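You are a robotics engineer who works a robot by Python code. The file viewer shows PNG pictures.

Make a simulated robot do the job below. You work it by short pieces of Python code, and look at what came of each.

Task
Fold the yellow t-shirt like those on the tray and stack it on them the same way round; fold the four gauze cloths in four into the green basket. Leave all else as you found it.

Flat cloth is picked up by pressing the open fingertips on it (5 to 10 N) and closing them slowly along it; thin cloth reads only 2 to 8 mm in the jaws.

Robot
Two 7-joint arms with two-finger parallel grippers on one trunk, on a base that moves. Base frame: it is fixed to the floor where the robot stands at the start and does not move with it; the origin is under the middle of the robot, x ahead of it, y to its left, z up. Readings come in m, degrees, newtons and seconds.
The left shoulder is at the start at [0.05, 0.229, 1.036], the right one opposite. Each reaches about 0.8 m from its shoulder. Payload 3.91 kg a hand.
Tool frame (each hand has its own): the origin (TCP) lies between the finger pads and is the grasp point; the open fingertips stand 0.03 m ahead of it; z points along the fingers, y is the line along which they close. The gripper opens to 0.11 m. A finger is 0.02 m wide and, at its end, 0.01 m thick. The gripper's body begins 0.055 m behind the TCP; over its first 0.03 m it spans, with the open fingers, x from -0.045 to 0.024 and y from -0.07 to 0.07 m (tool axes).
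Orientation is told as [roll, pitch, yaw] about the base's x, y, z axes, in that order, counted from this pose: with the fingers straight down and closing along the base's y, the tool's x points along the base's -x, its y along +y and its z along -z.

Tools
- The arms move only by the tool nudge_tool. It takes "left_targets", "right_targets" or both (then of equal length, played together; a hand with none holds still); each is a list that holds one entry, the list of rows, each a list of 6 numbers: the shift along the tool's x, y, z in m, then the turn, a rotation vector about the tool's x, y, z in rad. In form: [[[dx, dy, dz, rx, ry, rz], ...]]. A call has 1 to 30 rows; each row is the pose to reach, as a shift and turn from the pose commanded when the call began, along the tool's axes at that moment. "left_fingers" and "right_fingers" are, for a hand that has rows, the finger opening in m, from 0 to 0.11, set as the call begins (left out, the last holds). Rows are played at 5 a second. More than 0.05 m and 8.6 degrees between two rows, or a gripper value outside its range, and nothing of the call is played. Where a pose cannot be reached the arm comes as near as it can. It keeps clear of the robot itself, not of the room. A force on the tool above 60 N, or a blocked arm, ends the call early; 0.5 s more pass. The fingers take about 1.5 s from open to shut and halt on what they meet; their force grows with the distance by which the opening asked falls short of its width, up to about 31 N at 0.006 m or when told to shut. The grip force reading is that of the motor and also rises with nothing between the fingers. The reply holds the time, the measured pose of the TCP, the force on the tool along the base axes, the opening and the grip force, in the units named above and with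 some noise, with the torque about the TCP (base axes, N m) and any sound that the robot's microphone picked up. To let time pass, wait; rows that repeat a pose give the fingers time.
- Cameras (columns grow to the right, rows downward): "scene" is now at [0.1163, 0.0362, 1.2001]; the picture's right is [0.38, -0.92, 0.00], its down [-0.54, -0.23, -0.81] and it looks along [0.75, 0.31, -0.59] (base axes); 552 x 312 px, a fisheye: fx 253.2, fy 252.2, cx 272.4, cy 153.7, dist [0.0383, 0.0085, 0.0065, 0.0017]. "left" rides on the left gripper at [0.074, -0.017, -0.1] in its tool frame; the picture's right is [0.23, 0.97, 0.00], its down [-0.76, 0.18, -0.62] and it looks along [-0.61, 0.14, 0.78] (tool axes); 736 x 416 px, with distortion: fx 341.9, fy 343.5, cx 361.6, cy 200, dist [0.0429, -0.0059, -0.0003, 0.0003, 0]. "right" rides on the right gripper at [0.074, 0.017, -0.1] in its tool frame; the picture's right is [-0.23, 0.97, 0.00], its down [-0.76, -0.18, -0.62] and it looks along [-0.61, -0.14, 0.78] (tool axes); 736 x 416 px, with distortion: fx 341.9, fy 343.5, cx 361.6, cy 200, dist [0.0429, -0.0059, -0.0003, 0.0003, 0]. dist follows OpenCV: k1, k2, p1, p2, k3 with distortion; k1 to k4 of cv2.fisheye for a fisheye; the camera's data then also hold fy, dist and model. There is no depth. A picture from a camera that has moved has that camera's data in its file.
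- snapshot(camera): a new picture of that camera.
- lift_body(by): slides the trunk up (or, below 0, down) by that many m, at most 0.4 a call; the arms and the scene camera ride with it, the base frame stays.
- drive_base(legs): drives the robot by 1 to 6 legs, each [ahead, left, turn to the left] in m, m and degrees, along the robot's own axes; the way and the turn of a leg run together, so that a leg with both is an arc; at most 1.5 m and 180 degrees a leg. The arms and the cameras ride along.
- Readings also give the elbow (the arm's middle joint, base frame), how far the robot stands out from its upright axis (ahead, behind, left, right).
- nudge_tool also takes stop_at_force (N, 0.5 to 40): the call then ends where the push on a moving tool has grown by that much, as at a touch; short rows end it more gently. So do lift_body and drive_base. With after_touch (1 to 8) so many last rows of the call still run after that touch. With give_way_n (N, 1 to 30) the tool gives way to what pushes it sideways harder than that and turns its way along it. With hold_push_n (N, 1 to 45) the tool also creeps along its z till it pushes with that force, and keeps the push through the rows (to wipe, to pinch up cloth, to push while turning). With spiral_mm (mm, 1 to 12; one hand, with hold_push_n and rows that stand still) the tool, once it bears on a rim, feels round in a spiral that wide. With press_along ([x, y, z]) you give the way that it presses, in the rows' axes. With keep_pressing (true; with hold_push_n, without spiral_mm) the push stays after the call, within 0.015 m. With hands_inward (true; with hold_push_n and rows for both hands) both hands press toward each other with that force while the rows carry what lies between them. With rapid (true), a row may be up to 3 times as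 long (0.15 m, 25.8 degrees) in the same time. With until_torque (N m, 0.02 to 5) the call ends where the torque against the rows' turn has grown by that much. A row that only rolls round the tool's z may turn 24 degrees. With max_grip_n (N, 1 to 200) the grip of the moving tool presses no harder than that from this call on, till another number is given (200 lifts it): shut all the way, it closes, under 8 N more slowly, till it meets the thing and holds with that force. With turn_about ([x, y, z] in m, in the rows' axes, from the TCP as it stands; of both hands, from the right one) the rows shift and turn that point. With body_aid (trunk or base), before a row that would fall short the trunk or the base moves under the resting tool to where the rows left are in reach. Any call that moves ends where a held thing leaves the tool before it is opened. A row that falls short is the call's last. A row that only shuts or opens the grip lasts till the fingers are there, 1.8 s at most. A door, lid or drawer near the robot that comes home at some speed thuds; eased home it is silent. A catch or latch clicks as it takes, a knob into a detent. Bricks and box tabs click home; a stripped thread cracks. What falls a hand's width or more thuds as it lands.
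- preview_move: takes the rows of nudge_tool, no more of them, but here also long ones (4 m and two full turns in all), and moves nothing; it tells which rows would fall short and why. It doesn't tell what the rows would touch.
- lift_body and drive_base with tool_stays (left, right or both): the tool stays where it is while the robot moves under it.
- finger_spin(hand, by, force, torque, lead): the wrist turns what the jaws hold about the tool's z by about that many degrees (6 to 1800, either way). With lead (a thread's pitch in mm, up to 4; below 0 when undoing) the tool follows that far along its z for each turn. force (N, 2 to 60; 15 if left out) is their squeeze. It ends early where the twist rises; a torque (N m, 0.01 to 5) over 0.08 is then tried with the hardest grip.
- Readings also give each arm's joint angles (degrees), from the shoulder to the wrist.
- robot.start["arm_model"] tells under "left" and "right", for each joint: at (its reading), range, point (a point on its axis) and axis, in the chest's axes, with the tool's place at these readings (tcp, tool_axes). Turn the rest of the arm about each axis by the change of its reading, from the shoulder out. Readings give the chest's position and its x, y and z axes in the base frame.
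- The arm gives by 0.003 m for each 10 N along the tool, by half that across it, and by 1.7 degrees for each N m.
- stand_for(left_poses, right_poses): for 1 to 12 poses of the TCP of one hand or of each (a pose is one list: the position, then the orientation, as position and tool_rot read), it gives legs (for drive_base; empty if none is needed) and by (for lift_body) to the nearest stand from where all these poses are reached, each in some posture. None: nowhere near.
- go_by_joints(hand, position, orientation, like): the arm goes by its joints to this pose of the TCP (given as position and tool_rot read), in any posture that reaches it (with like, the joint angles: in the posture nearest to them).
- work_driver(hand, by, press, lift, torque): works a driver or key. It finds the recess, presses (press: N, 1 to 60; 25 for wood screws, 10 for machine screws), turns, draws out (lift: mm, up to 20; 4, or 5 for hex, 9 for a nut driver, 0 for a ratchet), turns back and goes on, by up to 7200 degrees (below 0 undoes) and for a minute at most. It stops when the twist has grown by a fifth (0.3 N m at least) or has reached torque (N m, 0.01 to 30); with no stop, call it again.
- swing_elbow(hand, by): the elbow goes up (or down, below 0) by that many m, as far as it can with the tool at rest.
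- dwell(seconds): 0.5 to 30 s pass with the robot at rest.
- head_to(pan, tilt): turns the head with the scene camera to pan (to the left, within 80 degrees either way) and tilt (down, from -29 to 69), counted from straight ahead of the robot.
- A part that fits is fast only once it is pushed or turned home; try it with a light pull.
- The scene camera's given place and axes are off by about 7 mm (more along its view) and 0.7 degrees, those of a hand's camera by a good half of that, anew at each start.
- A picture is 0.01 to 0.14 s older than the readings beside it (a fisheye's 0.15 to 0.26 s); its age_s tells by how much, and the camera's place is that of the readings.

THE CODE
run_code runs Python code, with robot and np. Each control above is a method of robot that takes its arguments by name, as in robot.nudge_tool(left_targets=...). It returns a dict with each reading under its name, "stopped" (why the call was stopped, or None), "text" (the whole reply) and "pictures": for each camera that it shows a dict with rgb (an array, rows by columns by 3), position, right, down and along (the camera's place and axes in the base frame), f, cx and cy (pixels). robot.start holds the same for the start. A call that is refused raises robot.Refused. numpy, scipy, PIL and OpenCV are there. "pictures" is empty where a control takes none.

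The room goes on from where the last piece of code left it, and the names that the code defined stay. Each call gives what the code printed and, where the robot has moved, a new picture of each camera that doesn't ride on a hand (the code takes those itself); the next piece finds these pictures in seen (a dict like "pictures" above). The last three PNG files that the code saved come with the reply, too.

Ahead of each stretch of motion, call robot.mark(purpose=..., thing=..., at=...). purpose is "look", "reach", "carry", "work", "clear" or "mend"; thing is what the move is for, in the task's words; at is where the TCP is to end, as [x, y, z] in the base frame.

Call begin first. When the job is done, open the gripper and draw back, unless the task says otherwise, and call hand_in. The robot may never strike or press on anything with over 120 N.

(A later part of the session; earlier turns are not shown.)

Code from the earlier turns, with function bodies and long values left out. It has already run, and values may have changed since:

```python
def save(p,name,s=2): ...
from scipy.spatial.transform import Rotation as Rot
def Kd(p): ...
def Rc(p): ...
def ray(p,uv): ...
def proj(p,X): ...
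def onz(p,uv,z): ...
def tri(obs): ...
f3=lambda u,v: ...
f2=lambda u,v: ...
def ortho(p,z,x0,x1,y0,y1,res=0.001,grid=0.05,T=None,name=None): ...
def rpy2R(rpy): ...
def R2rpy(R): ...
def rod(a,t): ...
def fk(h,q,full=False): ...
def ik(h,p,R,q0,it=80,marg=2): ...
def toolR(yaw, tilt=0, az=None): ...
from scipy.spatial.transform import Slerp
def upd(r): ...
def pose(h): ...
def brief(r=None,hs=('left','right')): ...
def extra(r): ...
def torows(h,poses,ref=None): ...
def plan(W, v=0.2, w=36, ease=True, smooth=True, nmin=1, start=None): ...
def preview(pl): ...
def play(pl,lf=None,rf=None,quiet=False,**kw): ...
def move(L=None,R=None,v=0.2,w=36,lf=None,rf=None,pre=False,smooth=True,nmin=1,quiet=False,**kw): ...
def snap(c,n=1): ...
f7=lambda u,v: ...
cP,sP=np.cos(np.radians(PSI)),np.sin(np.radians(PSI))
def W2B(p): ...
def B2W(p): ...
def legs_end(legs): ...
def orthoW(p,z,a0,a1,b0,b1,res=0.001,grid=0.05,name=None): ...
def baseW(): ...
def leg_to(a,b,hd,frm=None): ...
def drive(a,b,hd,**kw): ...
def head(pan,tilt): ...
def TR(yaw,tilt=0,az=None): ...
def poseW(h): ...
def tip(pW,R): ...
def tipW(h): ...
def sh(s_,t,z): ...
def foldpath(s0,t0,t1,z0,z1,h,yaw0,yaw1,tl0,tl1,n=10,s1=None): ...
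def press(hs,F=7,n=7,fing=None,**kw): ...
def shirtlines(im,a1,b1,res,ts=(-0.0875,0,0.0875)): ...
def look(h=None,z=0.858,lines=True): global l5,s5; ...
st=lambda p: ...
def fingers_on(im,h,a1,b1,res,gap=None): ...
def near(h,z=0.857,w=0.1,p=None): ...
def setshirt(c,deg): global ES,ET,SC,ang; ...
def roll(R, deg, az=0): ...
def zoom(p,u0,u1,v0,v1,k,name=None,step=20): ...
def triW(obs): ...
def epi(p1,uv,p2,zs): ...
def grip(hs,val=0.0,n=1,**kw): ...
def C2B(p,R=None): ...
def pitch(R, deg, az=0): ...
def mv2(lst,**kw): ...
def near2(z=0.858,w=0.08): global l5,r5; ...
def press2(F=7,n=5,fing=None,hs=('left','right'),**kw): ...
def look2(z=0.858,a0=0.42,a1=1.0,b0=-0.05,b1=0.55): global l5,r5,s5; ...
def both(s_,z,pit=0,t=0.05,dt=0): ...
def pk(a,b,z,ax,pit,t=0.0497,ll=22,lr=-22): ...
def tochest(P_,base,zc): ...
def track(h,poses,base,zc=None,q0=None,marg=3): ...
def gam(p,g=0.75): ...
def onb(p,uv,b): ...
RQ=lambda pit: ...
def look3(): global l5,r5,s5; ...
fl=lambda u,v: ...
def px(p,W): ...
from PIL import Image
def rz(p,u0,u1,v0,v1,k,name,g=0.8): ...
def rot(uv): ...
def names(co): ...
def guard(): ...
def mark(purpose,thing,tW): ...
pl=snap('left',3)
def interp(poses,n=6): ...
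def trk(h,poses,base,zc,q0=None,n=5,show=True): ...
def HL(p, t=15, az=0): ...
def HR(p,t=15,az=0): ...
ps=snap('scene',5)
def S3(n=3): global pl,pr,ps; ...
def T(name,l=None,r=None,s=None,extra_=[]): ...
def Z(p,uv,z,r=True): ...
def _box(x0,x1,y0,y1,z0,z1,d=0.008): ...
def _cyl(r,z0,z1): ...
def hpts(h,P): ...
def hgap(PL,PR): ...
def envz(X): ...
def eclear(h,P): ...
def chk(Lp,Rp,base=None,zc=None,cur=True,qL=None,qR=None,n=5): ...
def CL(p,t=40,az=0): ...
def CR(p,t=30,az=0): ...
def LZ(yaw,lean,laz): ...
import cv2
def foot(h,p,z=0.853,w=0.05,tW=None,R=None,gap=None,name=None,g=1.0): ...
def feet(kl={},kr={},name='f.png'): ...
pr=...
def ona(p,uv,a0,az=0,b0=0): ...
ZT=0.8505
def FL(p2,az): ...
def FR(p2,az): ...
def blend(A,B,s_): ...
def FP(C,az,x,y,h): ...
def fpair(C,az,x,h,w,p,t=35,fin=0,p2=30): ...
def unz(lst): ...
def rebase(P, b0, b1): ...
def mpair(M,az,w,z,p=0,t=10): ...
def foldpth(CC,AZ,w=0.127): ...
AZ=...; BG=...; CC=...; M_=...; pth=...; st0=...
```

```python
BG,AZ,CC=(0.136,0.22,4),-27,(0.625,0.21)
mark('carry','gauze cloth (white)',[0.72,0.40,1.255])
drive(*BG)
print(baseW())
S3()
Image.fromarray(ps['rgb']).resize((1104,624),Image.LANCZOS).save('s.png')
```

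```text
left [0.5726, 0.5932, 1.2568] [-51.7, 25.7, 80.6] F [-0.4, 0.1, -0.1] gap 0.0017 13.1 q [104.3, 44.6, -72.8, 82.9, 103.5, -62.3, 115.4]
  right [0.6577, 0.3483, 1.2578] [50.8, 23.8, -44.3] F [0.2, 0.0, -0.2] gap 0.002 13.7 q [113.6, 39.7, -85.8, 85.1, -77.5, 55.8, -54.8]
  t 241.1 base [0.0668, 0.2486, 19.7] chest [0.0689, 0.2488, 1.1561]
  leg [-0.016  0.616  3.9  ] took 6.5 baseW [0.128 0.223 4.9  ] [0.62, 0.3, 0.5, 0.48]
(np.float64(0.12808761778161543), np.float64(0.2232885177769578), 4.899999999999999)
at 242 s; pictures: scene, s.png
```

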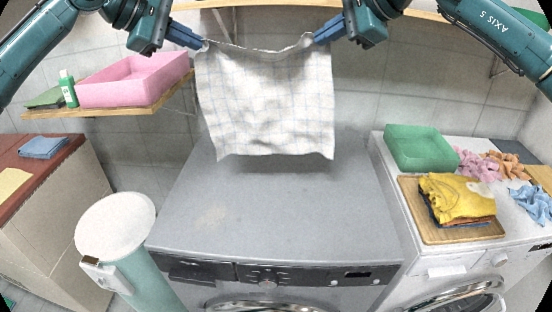

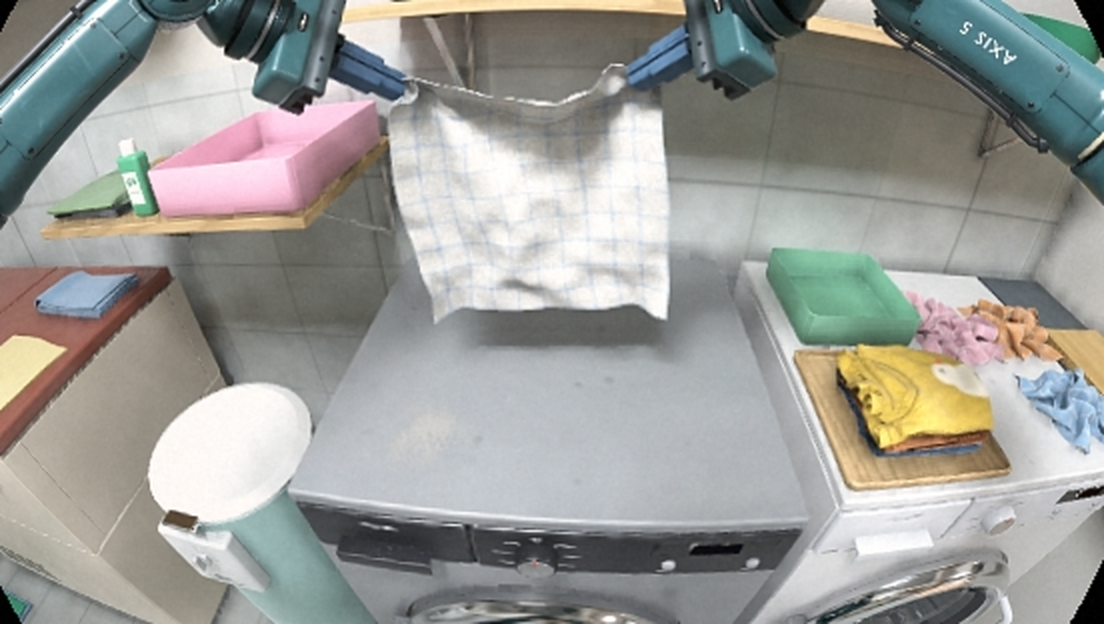

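```python
CC=(0.622,0.205)
pth=[fpair(CC,AZ,-0.025,0.29,0.125,24)]
chk(*unz(pth))
L_,R_=unz(pth)
r_=move(L=L_,R=R_,v=0.12,pre=True)
if 'every row' in r_['text']:
    mark('work','gauze cloth (white)',B2W(L_[-1][0]))
    move(L=L_,R=R_,v=0.12)
    S3()
    rz(pl,0,736,100,416,2,'l.png',g=1.0); rz(pr,0,736,100,416,2,'r.png',g=1.0); zoom(ps,160,440,30,270,4,'s.png')
```

```text
0 L 0.000 [104, 44, -73, 82, 103, -62, 115] R 0.000 [113, 40, -86, 85, -77, 56, -55] elbR b -0.16 z 1.26 elbL z 1.22 gap 0.201 env 0.368 0.371
1 L 0.000 [97, 32, -74, 74, 121, -82, 97] R 0.000 [126, 64, -93, 135, -88, 70, 11] elbR b -0.26 z 1.25 elbL z 1.20 gap 0.199 env 0.301 0.327
preview 11 rows: every row is in reach
  > left joints allow a turn about the tool's z of: [270.0, -80.0]
  > right joints allow a turn about the tool's z of: [160.0, -180.0]
  left [0.5446, 0.5029, 1.1631] [-28.7, 31.9, 61.7] F [-0.5, -0.5, -0.2] gap 0.0017 13.9 q [96.2, 32.4, -71.8, 74.3, 120.0, -83.1, 97.3]
  right [0.4851, 0.2253, 1.1636] [28.7, 31.6, -86.0] F [0.6, 0.9, -0.2] gap 0.002 13.2 q [124.0, 64.1, -90.1, 135.5, -87.9, 71.4, 10.6]
  t 244.2 base [0.0668, 0.2487, 19.7] chest [0.0689, 0.2487, 1.1559]
at 245 s; pictures: scene, l.png, r.png, s.png
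```

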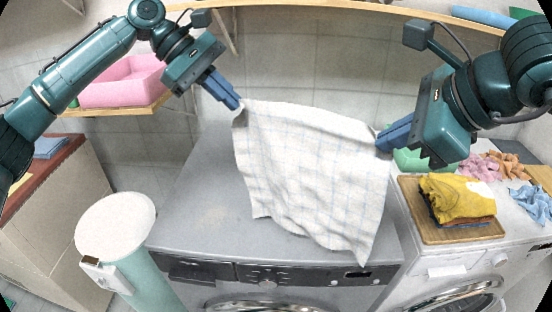

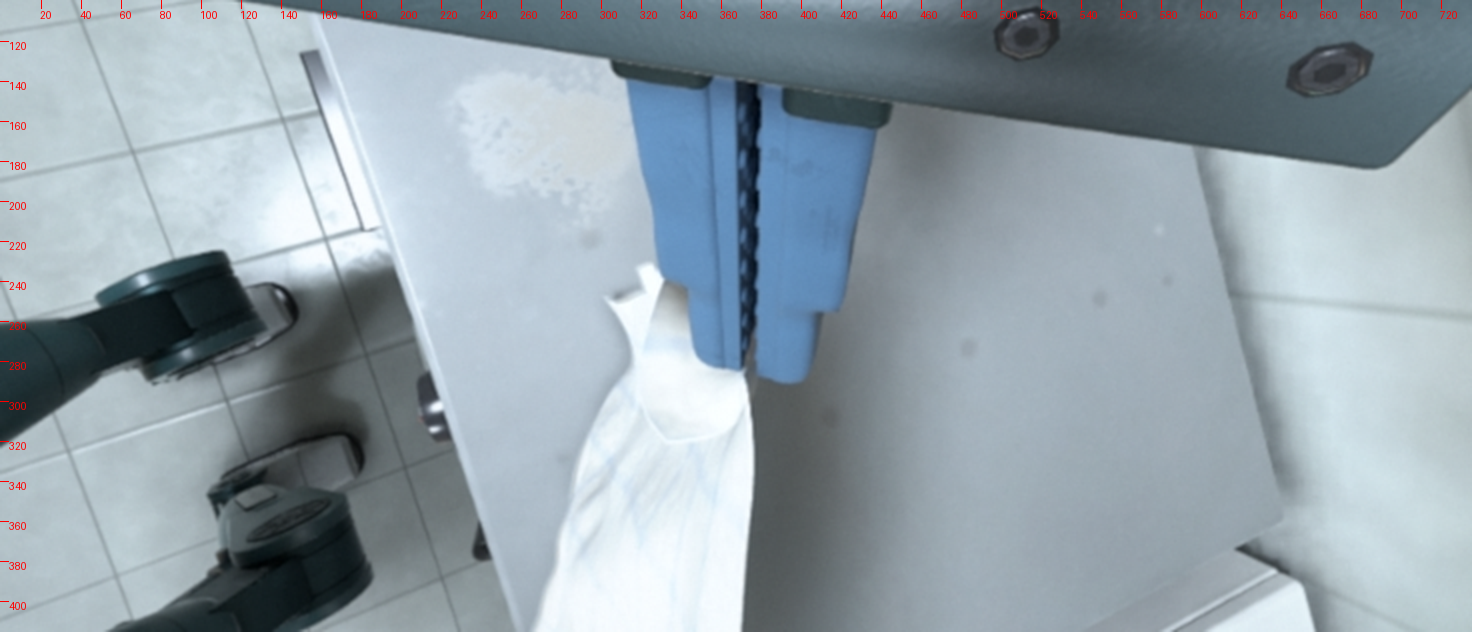

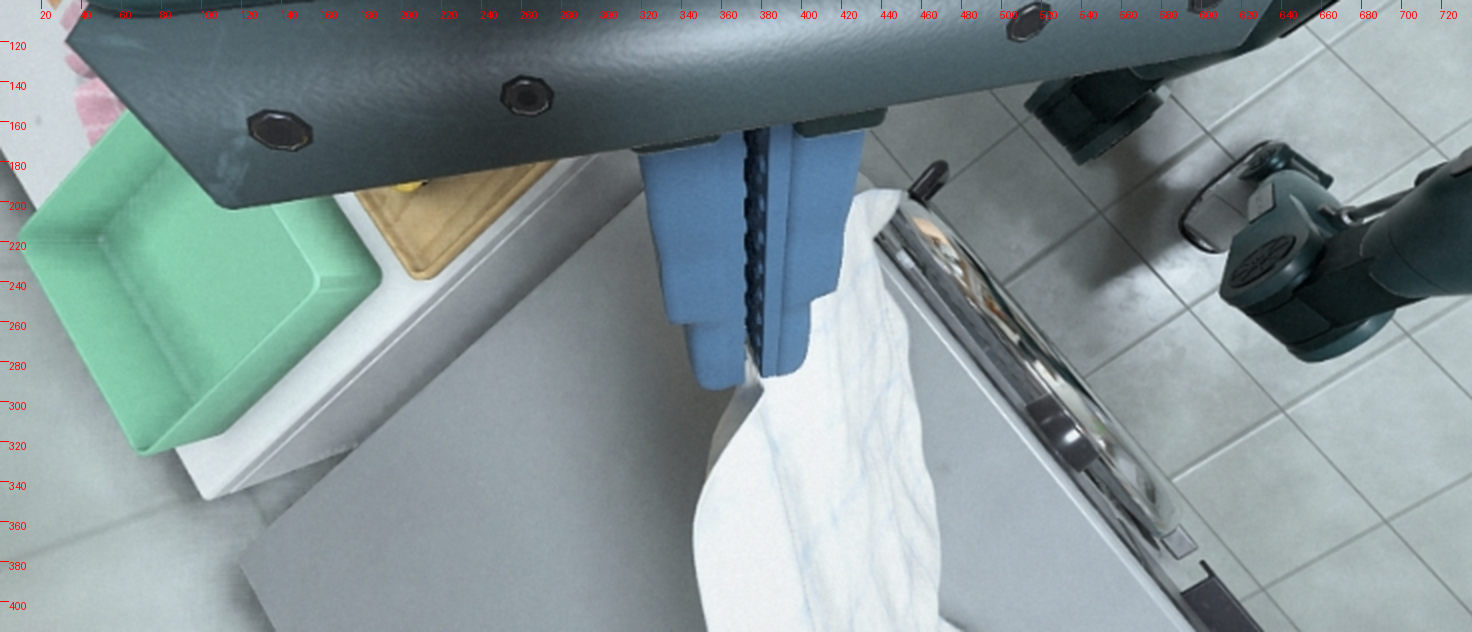

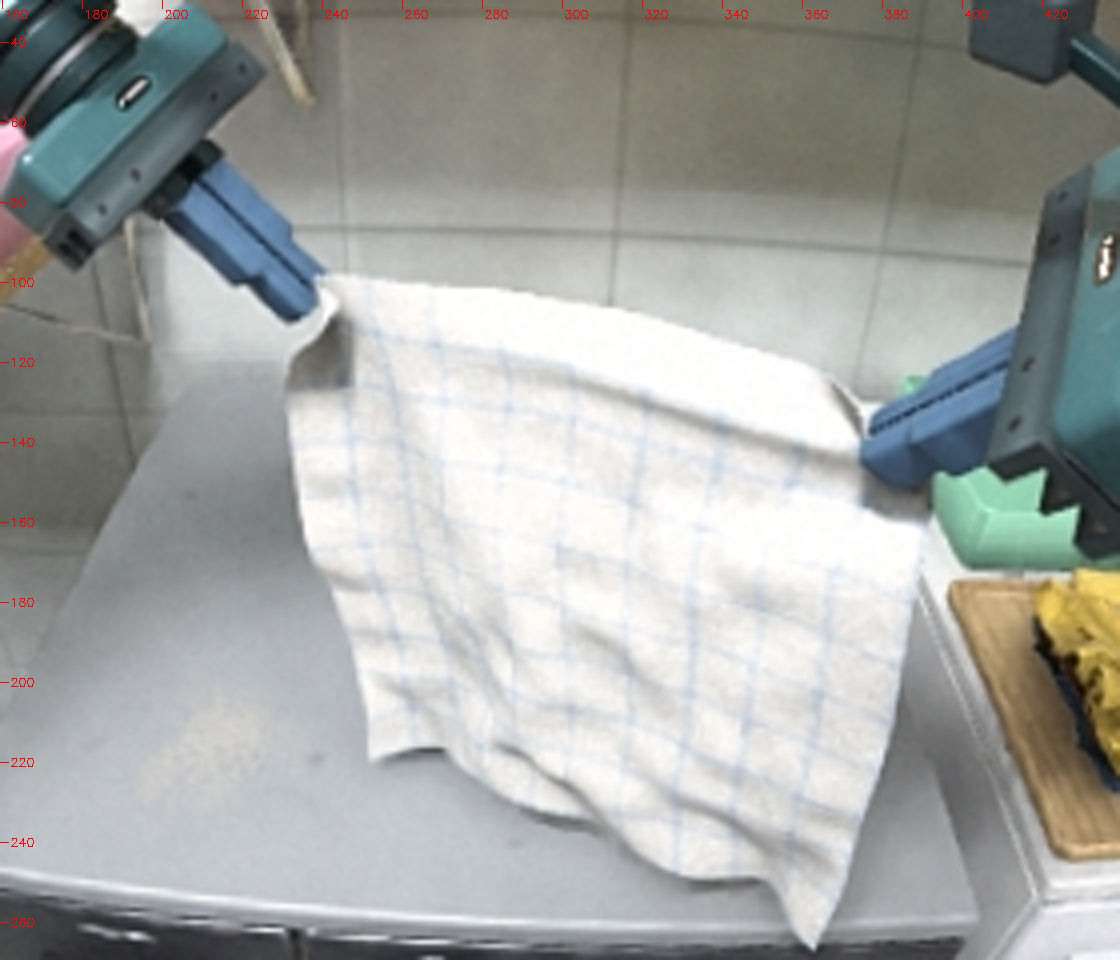

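```python
pth=[fpair(CC,AZ,0.005,0.255,0.125,24),fpair(CC,AZ,0.07,0.202,0.125,30),fpair(CC,AZ,0.142,0.128,0.125,42)]
L_,R_=unz(pth)
r_=move(L=L_,R=R_,v=0.1,pre=True)
if 'every row' in r_['text']:
    mark('work','gauze cloth (white)',B2W(L_[-1][0]))
    move(L=L_,R=R_,v=0.1)
    S3()
def orthoF(p,C,az,x0=-0.08,x1=0.24,y0=-0.22,y1=0.22,z=0.853,res=0.0005,name=None,g=1.0):
    xs=np.arange(x1,x0,-res); ys=np.arange(y1,y0,-res); XX,YY=np.meshgrid(xs,ys,indexing='ij')
    c,s_=np.cos(np.radians(az)),np.sin(np.radians(az)); AA=C[0]+XX*c-YY*s_; BB=C[1]+XX*s_+YY*c
    X=np.stack([AA*cP-BB*sP,AA*sP+BB*cP,np.full_like(AA,z)],-1).reshape(-1,3)
    uv=proj(p,X).reshape(len(xs),len(ys),2).astype(np.float32)
    im=cv2.remap(np.ascontiguousarray(p['rgb']),uv[...,0],uv[...,1],cv2.INTER_CUBIC); im=((im/255.)**g*255).astype(np.uint8)
    ov=im.copy()
    for v in np.arange(np.ceil(x0*20),x1*20)/20:
        yy=int((x1-v)/res); cv2.line(ov,(0,yy),(len(ys),yy),(255,0,0),1); cv2.putText(im,'%.2f'%v,(2,yy-3),0,0.4,(255,0,0)); cv2.putText(ov,'%.2f'%v,(2,yy-3),0,0.4,(255,0,0))
    for v in np.arange(np.ceil(y0*20),y1*20)/20:
        xx=int((y1-v)/res); cv2.line(ov,(xx,0),(xx,len(xs)),(255,0,0),1); cv2.putText(im,'%.2f'%v,(xx+2,12),0,0.4,(255,0,0)); cv2.putText(ov,'%.2f'%v,(xx+2,12),0,0.4,(255,0,0))
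    im=(0.65*im+0.35*ov).astype(np.uint8)
    if name: Image.fromarray(im).save(name)
    return im
orthoF(ps,CC,AZ,name='o.png',g=1.5)
Image.fromarray(np.hstack([orthoF(pl,CC,AZ,y0=0,g=1.5),orthoF(pr,CC,AZ,y1=0,g=1.5)])).save('h.png')
zoom(ps,180,420,70,280,5,'s.png')
```

```text
preview 13 rows: every row is in reach
  > left joints allow a turn about the tool's z of: [230.0, -120.0]
  > right joints allow a turn about the tool's z of: [180.0, -200.0]
  left [0.7015, 0.4715, 0.996] [-47.5, 25.1, 52.7] F [-0.6, -0.9, -0.1] gap 0.0017 13.0 q [80.0, 6.2, -68.7, 31.5, 113.8, -64.4, 56.9]
  right [0.6408, 0.1913, 0.9957] [47.4, 25.1, -77.2] F [0.5, 1.7, 0.9] gap 0.002 13.9 q [98.2, 68.0, -108.6, 121.9, -139.0, 44.2, 5.5]
  t 248.8 base [0.0668, 0.2487, 19.7] chest [0.0687, 0.2487, 1.1568]
at 249 s; pictures: scene, o.png, h.png, s.png
```

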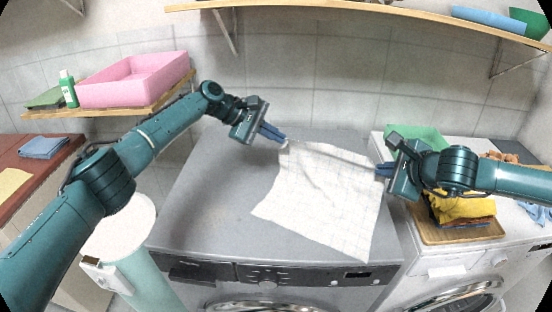

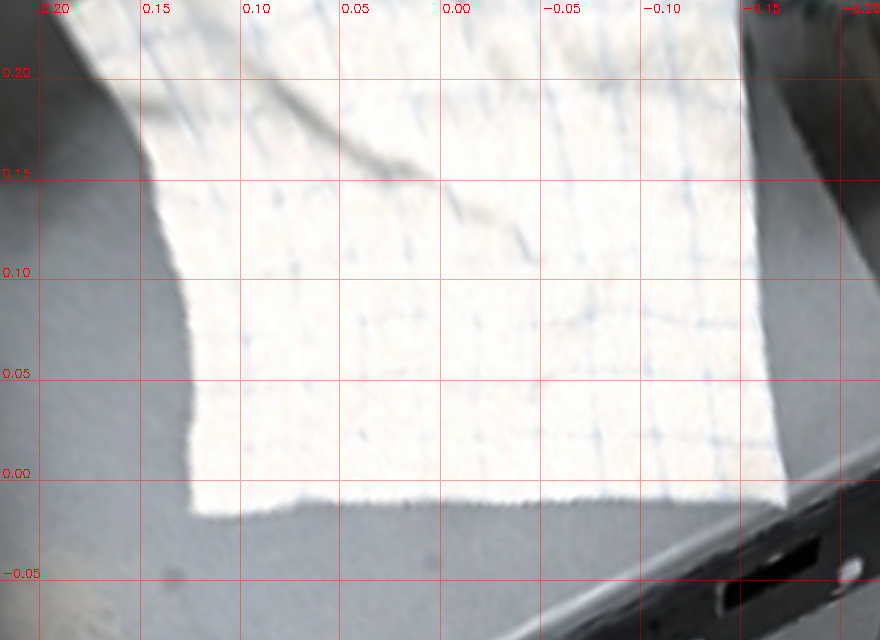

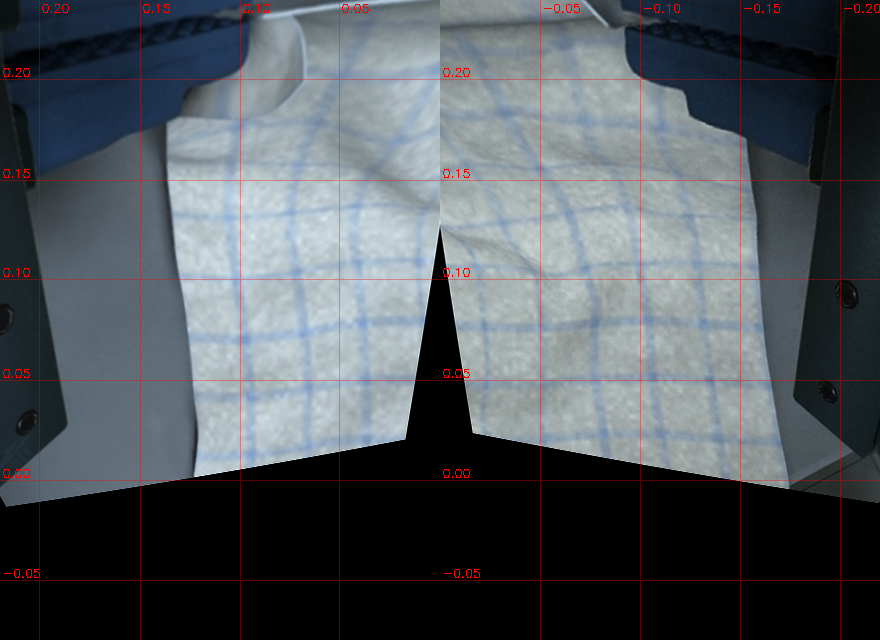

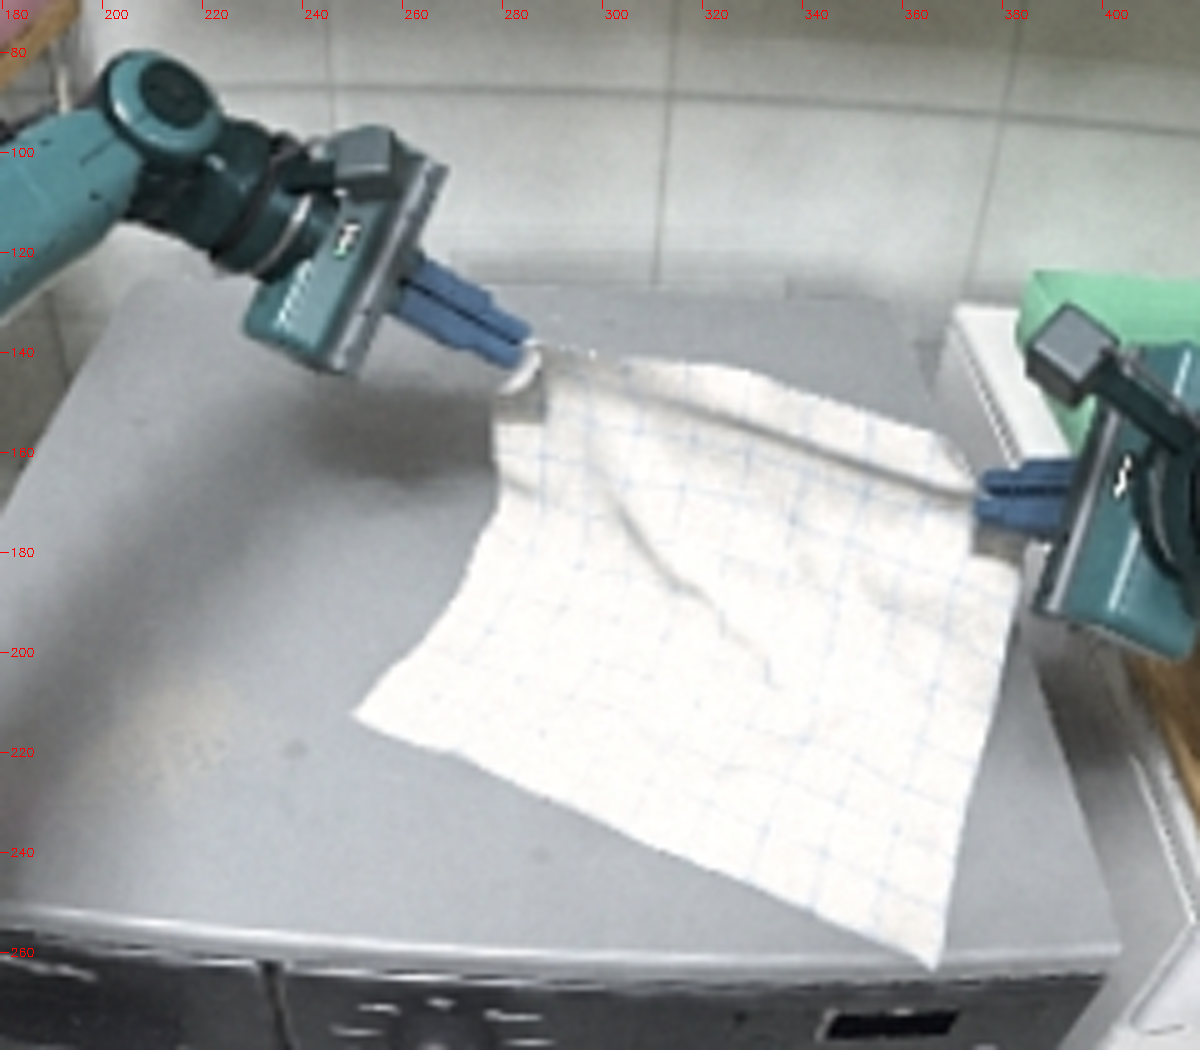

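```python
def fp2(C,az,l,r,h,p,t=35,fin=0,p2=30):
    RL_=blend(CL(p,t,az),FL(p2,az),fin); RR_=blend(CR(p,t,az),FR(p2,az),fin)
    return tip(FP(C,az,l[0],l[1],h),RL_),tip(FP(C,az,r[0],r[1],h),RR_)
pth=[fp2(CC,AZ,(0.098,0.119),(0.10,-0.129),0.112,42,fin=0.2),fp2(CC,AZ,(0.048,0.111),(0.054,-0.137),0.072,42,fin=0.6),fp2(CC,AZ,(0.012,0.105),(0.02,-0.143),0.024,42,fin=1)]
L_,R_=unz(pth)
r_=move(L=L_,R=R_,v=0.1,pre=True)
if 'every row' in r_['text']:
    mark('work','gauze cloth (white)',B2W(L_[-1][0]))
    move(L=L_,R=R_,v=0.1)
    S3()
    orthoF(ps,CC,AZ,name='o.png',g=1.5,z=0.855)
    rz(pl,160,600,140,416,3,'l.png',g=1.3); rz(pr,160,600,140,416,3,'r.png',g=1.3)
```

```text
preview 10 rows: every row is in reach
  > left joints allow a turn about the tool's z of: [230.0, -110.0]
  > right joints allow a turn about the tool's z of: [200.0, -170.0]
  left [0.5751, 0.4687, 0.901] [-30.1, -0.2, 32.8] F [-0.4, 0.0, 0.1] gap 0.0017 13.1 q [78.1, 27.0, -88.1, 78.7, 94.6, -57.5, 60.2]
  right [0.5253, 0.2048, 0.8995] [30.2, 0.1, -57.3] F [0.4, 0.5, 0.2] gap 0.002 13.1 q [97.8, 57.8, -119.9, 131.4, -133.9, 58.5, -14.3]
  t 251.5 base [0.0668, 0.2487, 19.7] chest [0.0688, 0.2485, 1.1563]
at 252 s; pictures: scene, o.png, l.png, r.png
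```

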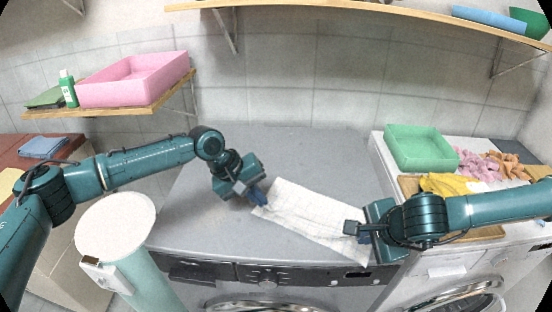

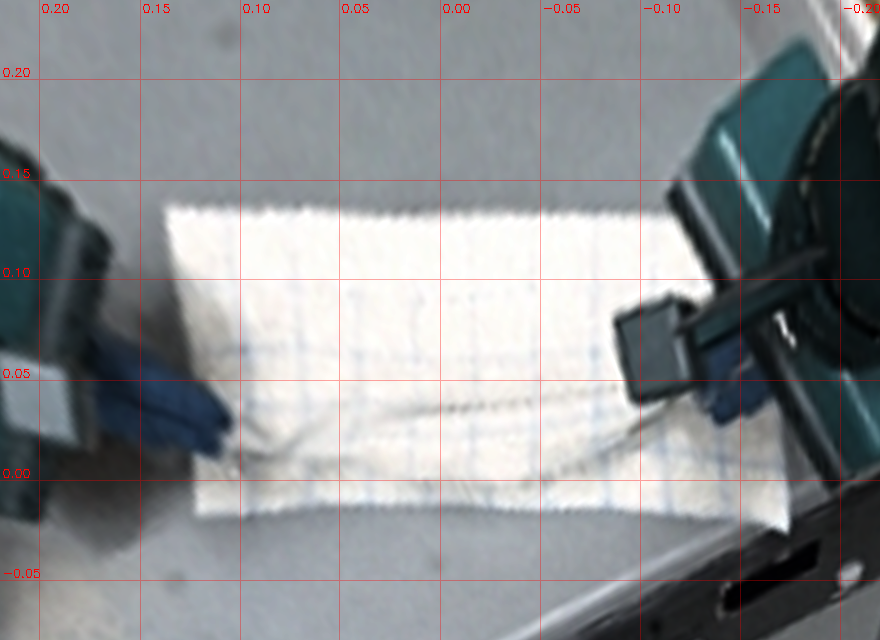

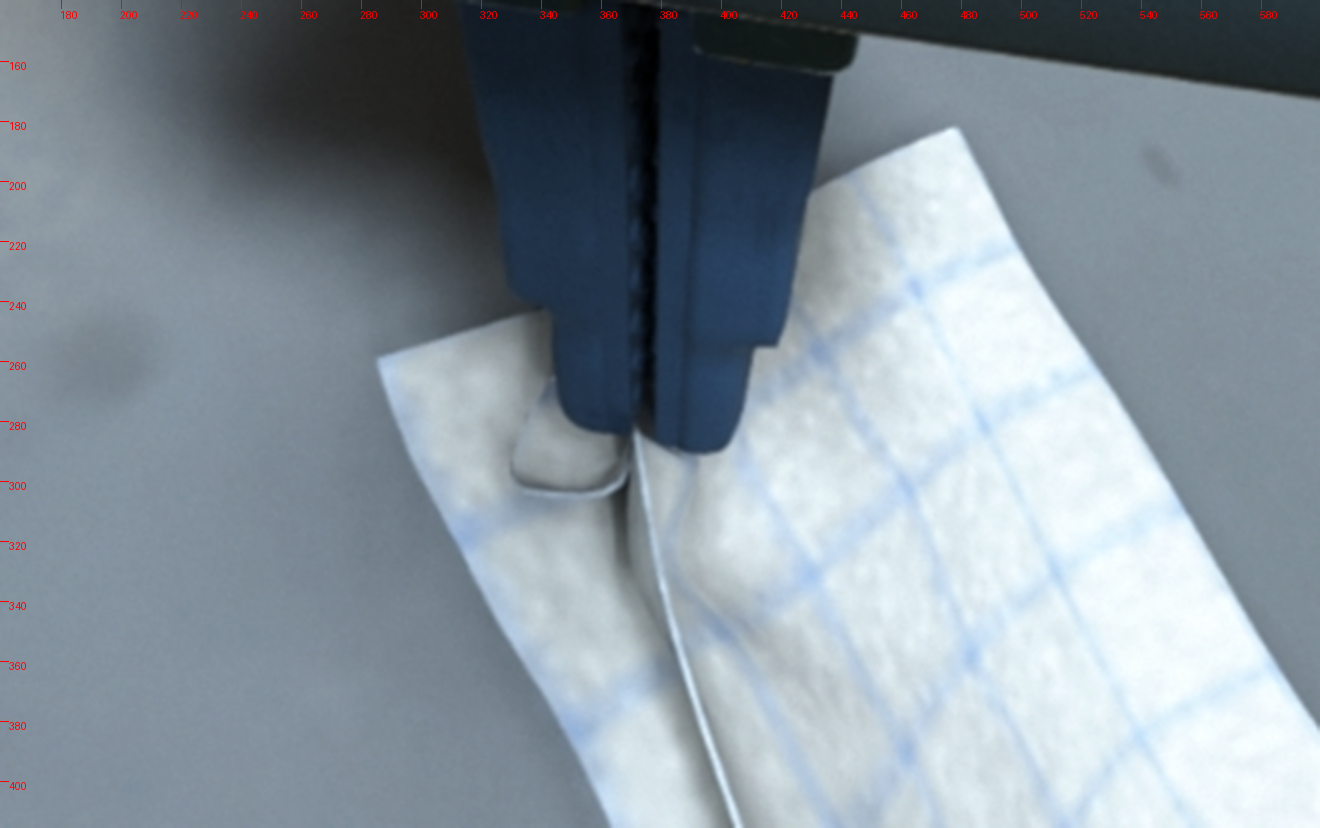

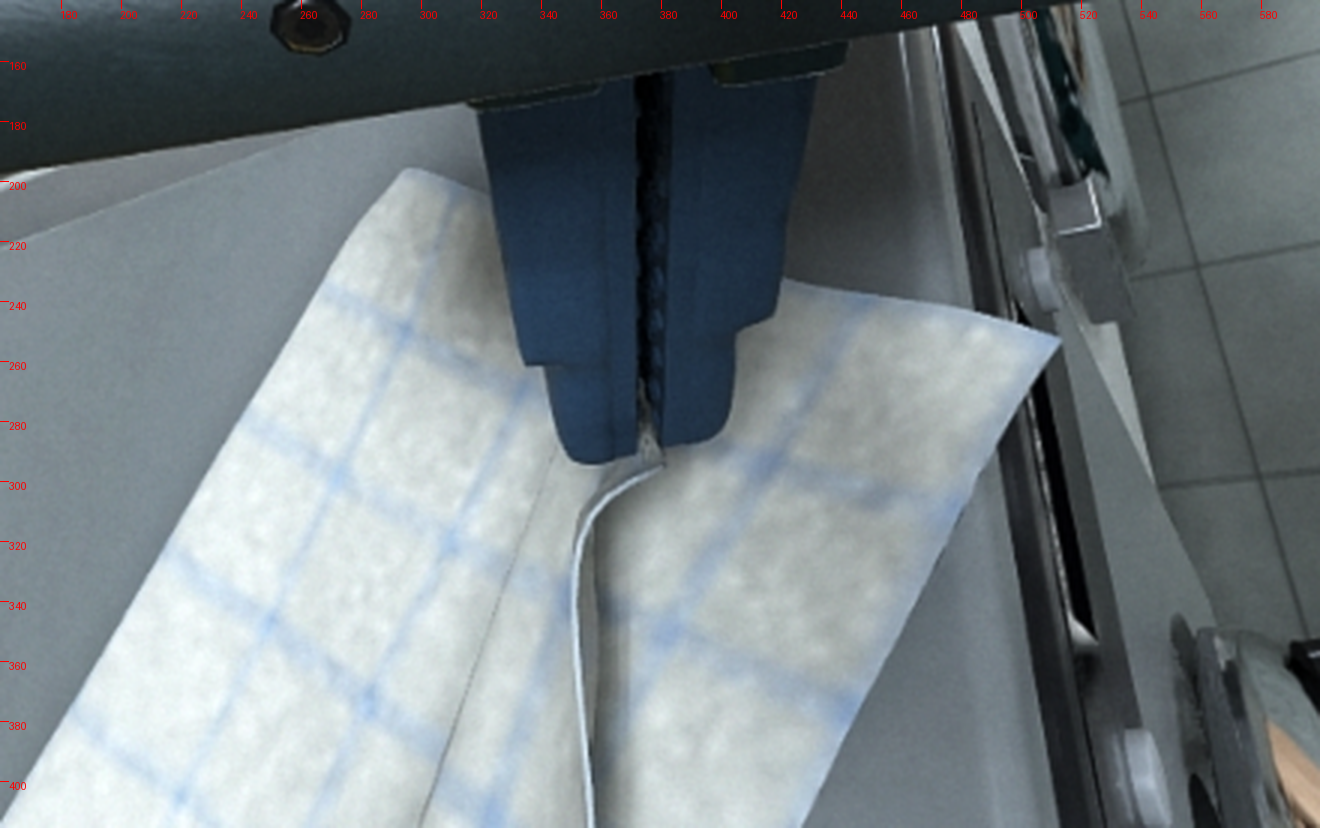

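```python
pth=[fp2(CC,AZ,(0.001,0.105),(0.002,-0.144),0.009,42,fin=1)]
L_,R_=unz(pth)
move(L=L_,R=R_,v=0.05,quiet=True)
mark('clear','gauze cloth (white)',B2W(L_[-1][0])+[0,0,0.05])
pth=[fp2(CC,AZ,(0.001,0.105),(0.002,-0.144),0.010,42,fin=1)]
L_,R_=unz(pth); move(L=L_,R=R_,lf=0.018,rf=0.018,nmin=2,quiet=True)
pth=[fp2(CC,AZ,(-0.007,0.113),(-0.006,-0.152),0.016,42,fin=1),fp2(CC,AZ,(-0.012,0.12),(-0.011,-0.158),0.06,42,fin=1,p2=24)]
L_,R_=unz(pth); move(L=L_,R=R_,v=0.08)
S3()
orthoF(ps,CC,AZ,name='o.png',g=1.5,z=0.855)
rz(pl,160,600,140,416,3,'l.png',g=1.3); rz(pr,160,600,140,416,3,'r.png',g=1.3)
```

```text
> left joints allow a turn about the tool's z of: [230.0, -110.0]
  > right joints allow a turn about the tool's z of: [200.0, -180.0]
  > left joints allow a turn about the tool's z of: [230.0, -110.0]
  > right joints allow a turn about the tool's z of: [200.0, -180.0]
  > left joints allow a turn about the tool's z of: [230.0, -110.0]
  > right joints allow a turn about the tool's z of: [200.0, -160.0]
  left [0.5555, 0.4879, 0.9375] [-24.2, 0.2, 32.8] F [-0.4, 0.0, 0.0] gap 0.0177 0.0 q [83.0, 29.9, -87.7, 83.2, 94.6, -66.2, 64.1]
  right [0.4943, 0.1981, 0.9385] [24.0, 0.0, -57.1] F [0.1, 0.2, -0.1] gap 0.018 0.1 q [105.5, 58.7, -117.5, 136.6, -118.4, 65.1, -18.4]
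  t 255.3 base [0.0668, 0.2487, 19.7] chest [0.0689, 0.2487, 1.1559]
at 255 s; pictures: scene, o.png, l.png, r.png
```

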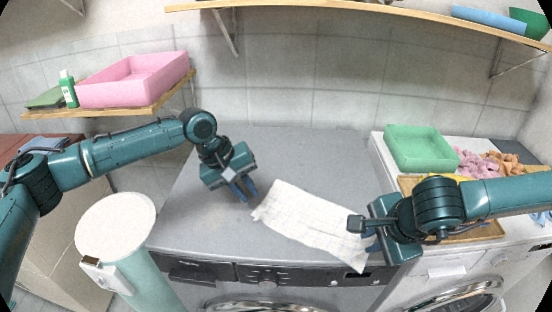

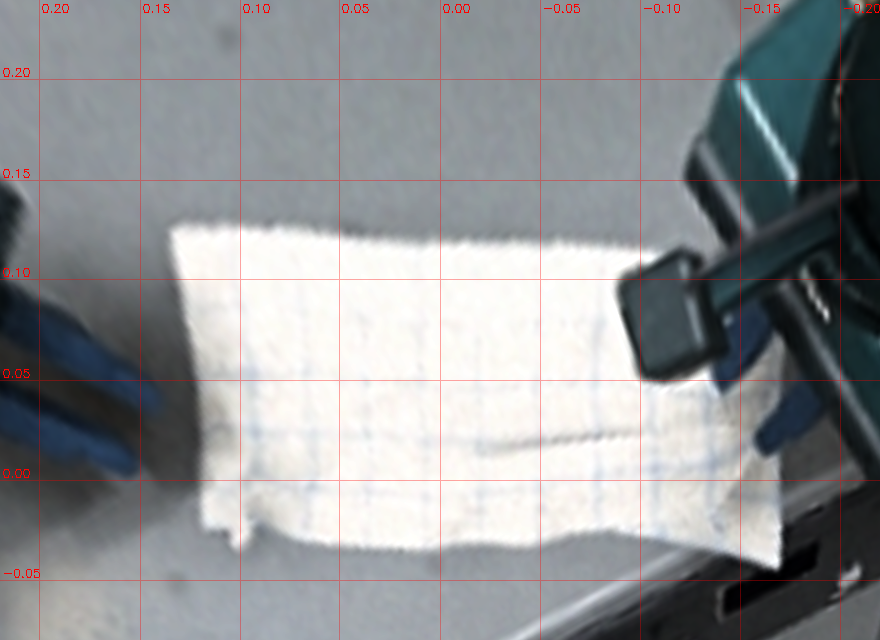

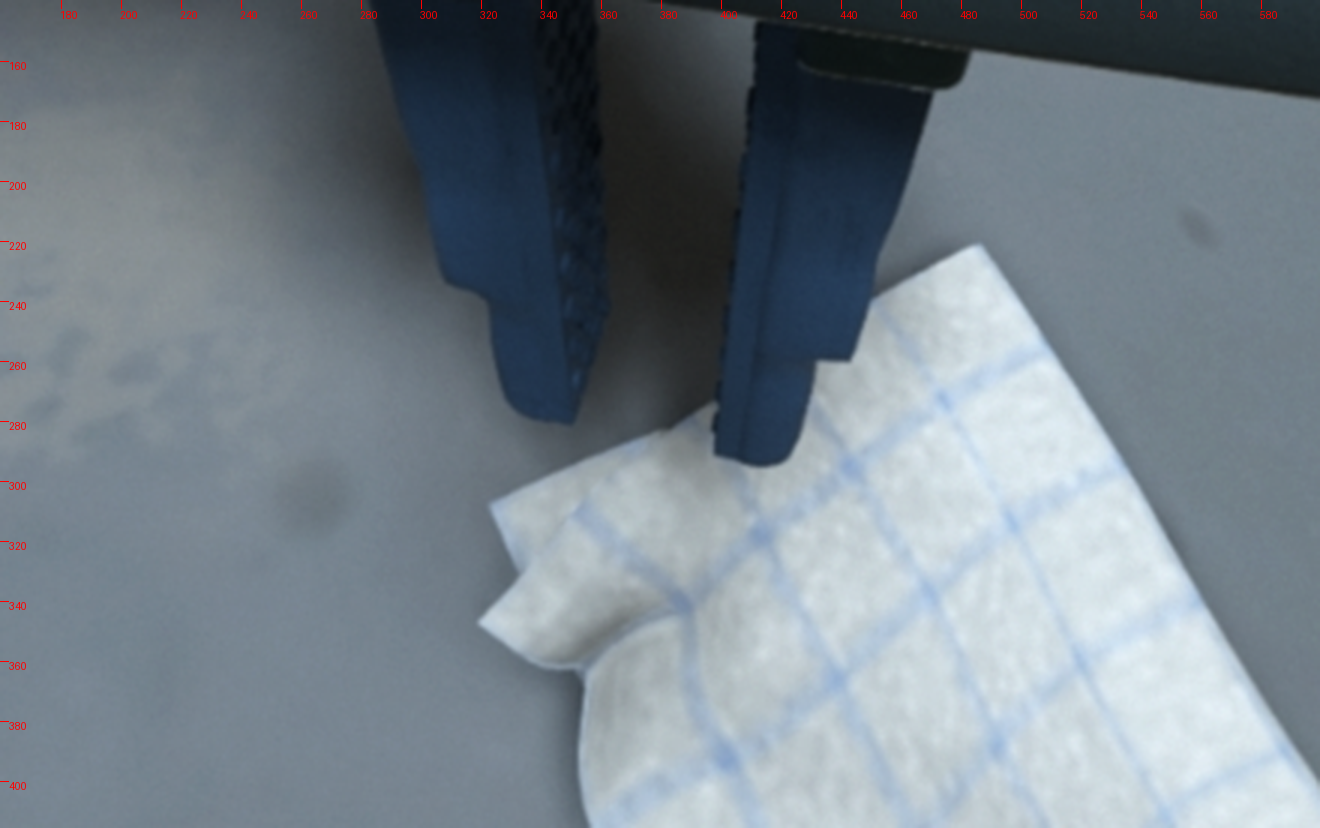

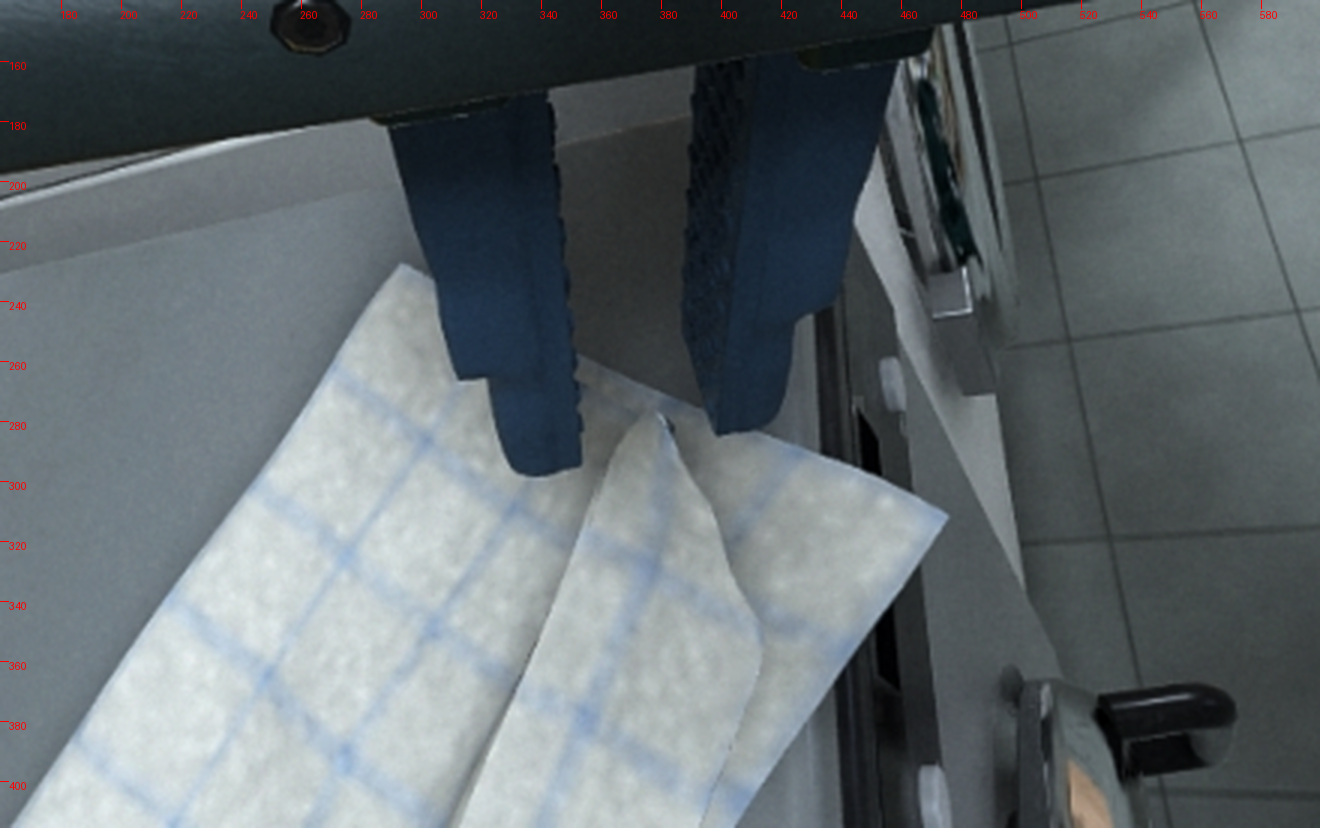

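```python
orthoF(pr,CC,AZ,x0=-0.07,x1=0.14,y0=-0.21,y1=-0.04,res=0.0002,name='o.png',g=1.3,z=0.855)
zoom(ps,310,390,215,285,12,'s.png')
rz(pr,330,480,250,416,7,'r.png',g=1.2)
```

```text
at 255 s; pictures: o.png, s.png, r.png
```

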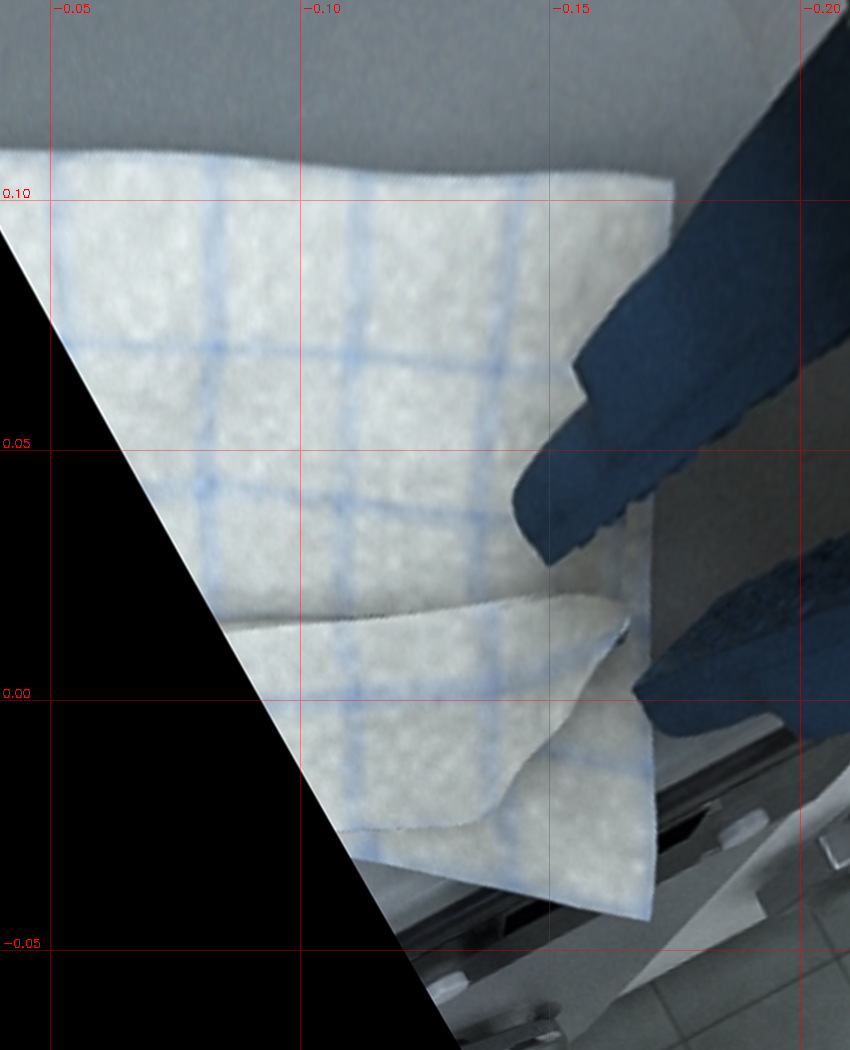

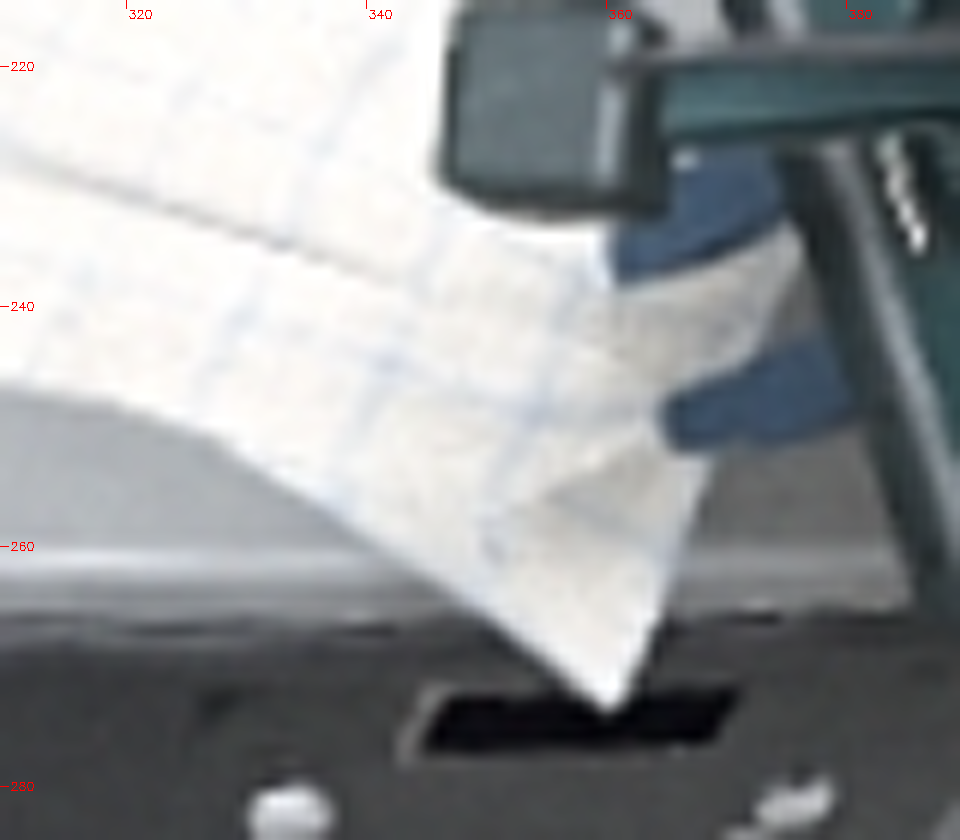

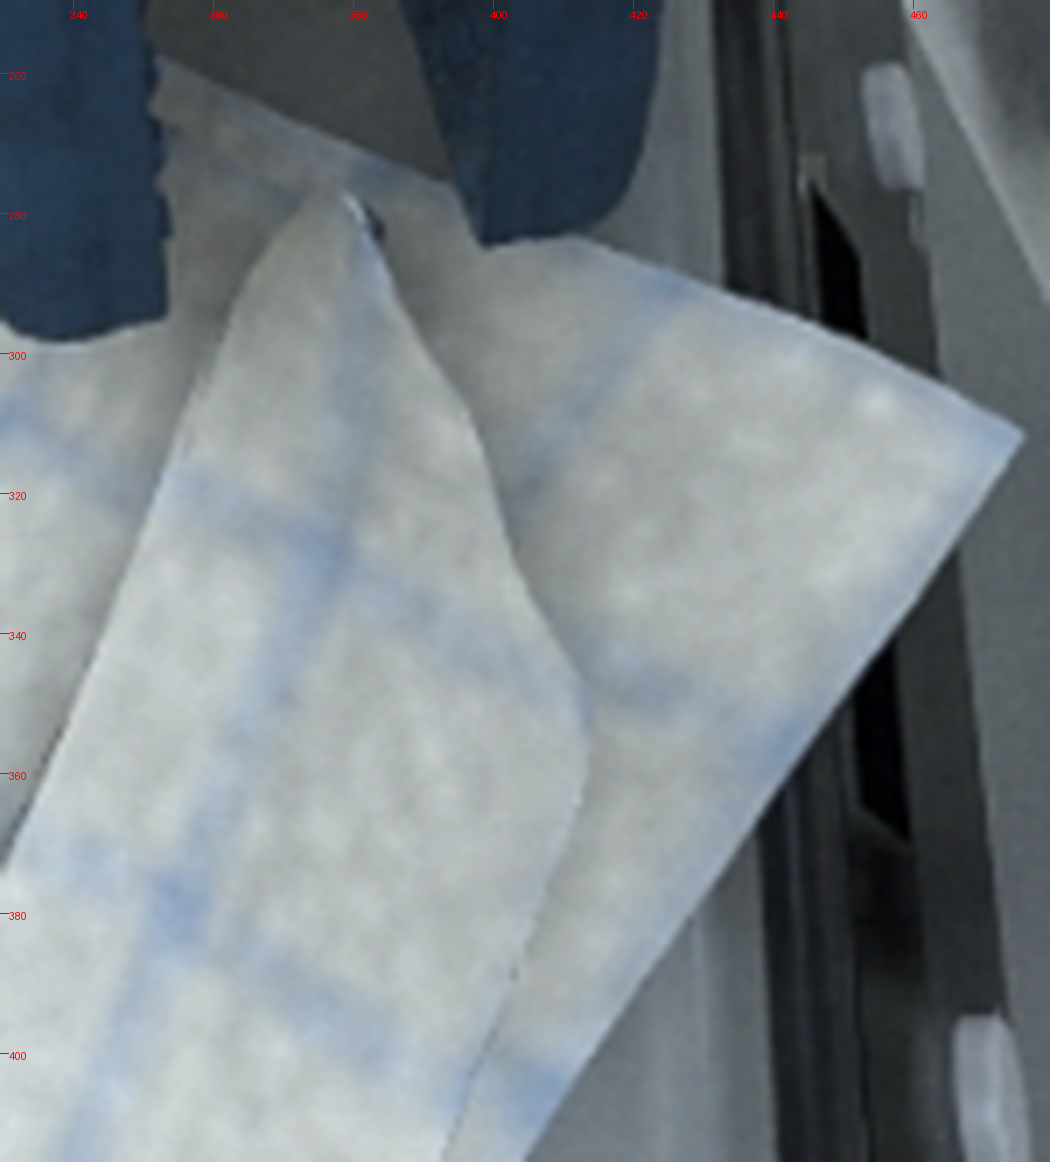

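```python
def mp2(PLw,PRw,z,p=0,tl=13,tr=17,az=None):
    PLw=np.array(PLw[:2]);PRw=np.array(PRw[:2]); u=PLw-PRw
    az=np.degrees(np.arctan2(u[1],u[0]))-90 if az is None else az
    return tip([*PLw,z],pitch(TR(az-90,tl),p,az)),tip([*PRw,z],pitch(TR(az-90,-tr),p,az))
mL=FP(CC,AZ,-0.006,-0.025,0); mR=FP(CC,AZ,0.103,-0.021,0)
pth=[mp2(FP(CC,AZ,-0.02,0.045,0),FP(CC,AZ,0.07,-0.10,0),0.925,p=5,tl=16,tr=18,az=40),mp2(FP(CC,AZ,-0.01,-0.02,0),FP(CC,AZ,0.105,-0.028,0),0.90),mp2(mL,mR,0.868)]
chk(*unz(pth)); L_,R_=unz(pth)
r_=move(L=L_,R=R_,v=0.14,pre=True)
```

```text
0 L 0.000 [83, 29, -88, 83, 95, -66, 64] R 0.000 [106, 59, -118, 136, -118, 65, -19] elbR b -0.24 z 1.19 elbL z 1.12 gap 0.154 env 0.108 0.139
1 L 0.000 [91, 19, -95, 94, 80, -72, 21] R 0.000 [101, 43, -110, 86, -63, 72, -90] elbR b -0.24 z 1.19 elbL z 1.13 gap 0.061 env 0.114 0.122
2 L 0.000 [89, 7, -96, 87, 80, -75, 46] R 0.000 [93, 18, -109, 49, -61, 86, -117] elbR b -0.16 z 1.17 elbL z 1.15 gap 0.039 env 0.126 0.117
3 L 0.000 [86, 5, -98, 84, 76, -73, 53] R 0.000 [89, 14, -109, 44, -62, 86, -124] elbR b -0.05 z 1.15 elbL z 1.13 gap 0.033 env 0.094 0.085
preview 16 rows: every row is in reach
at 255 s; pictures: scene
```

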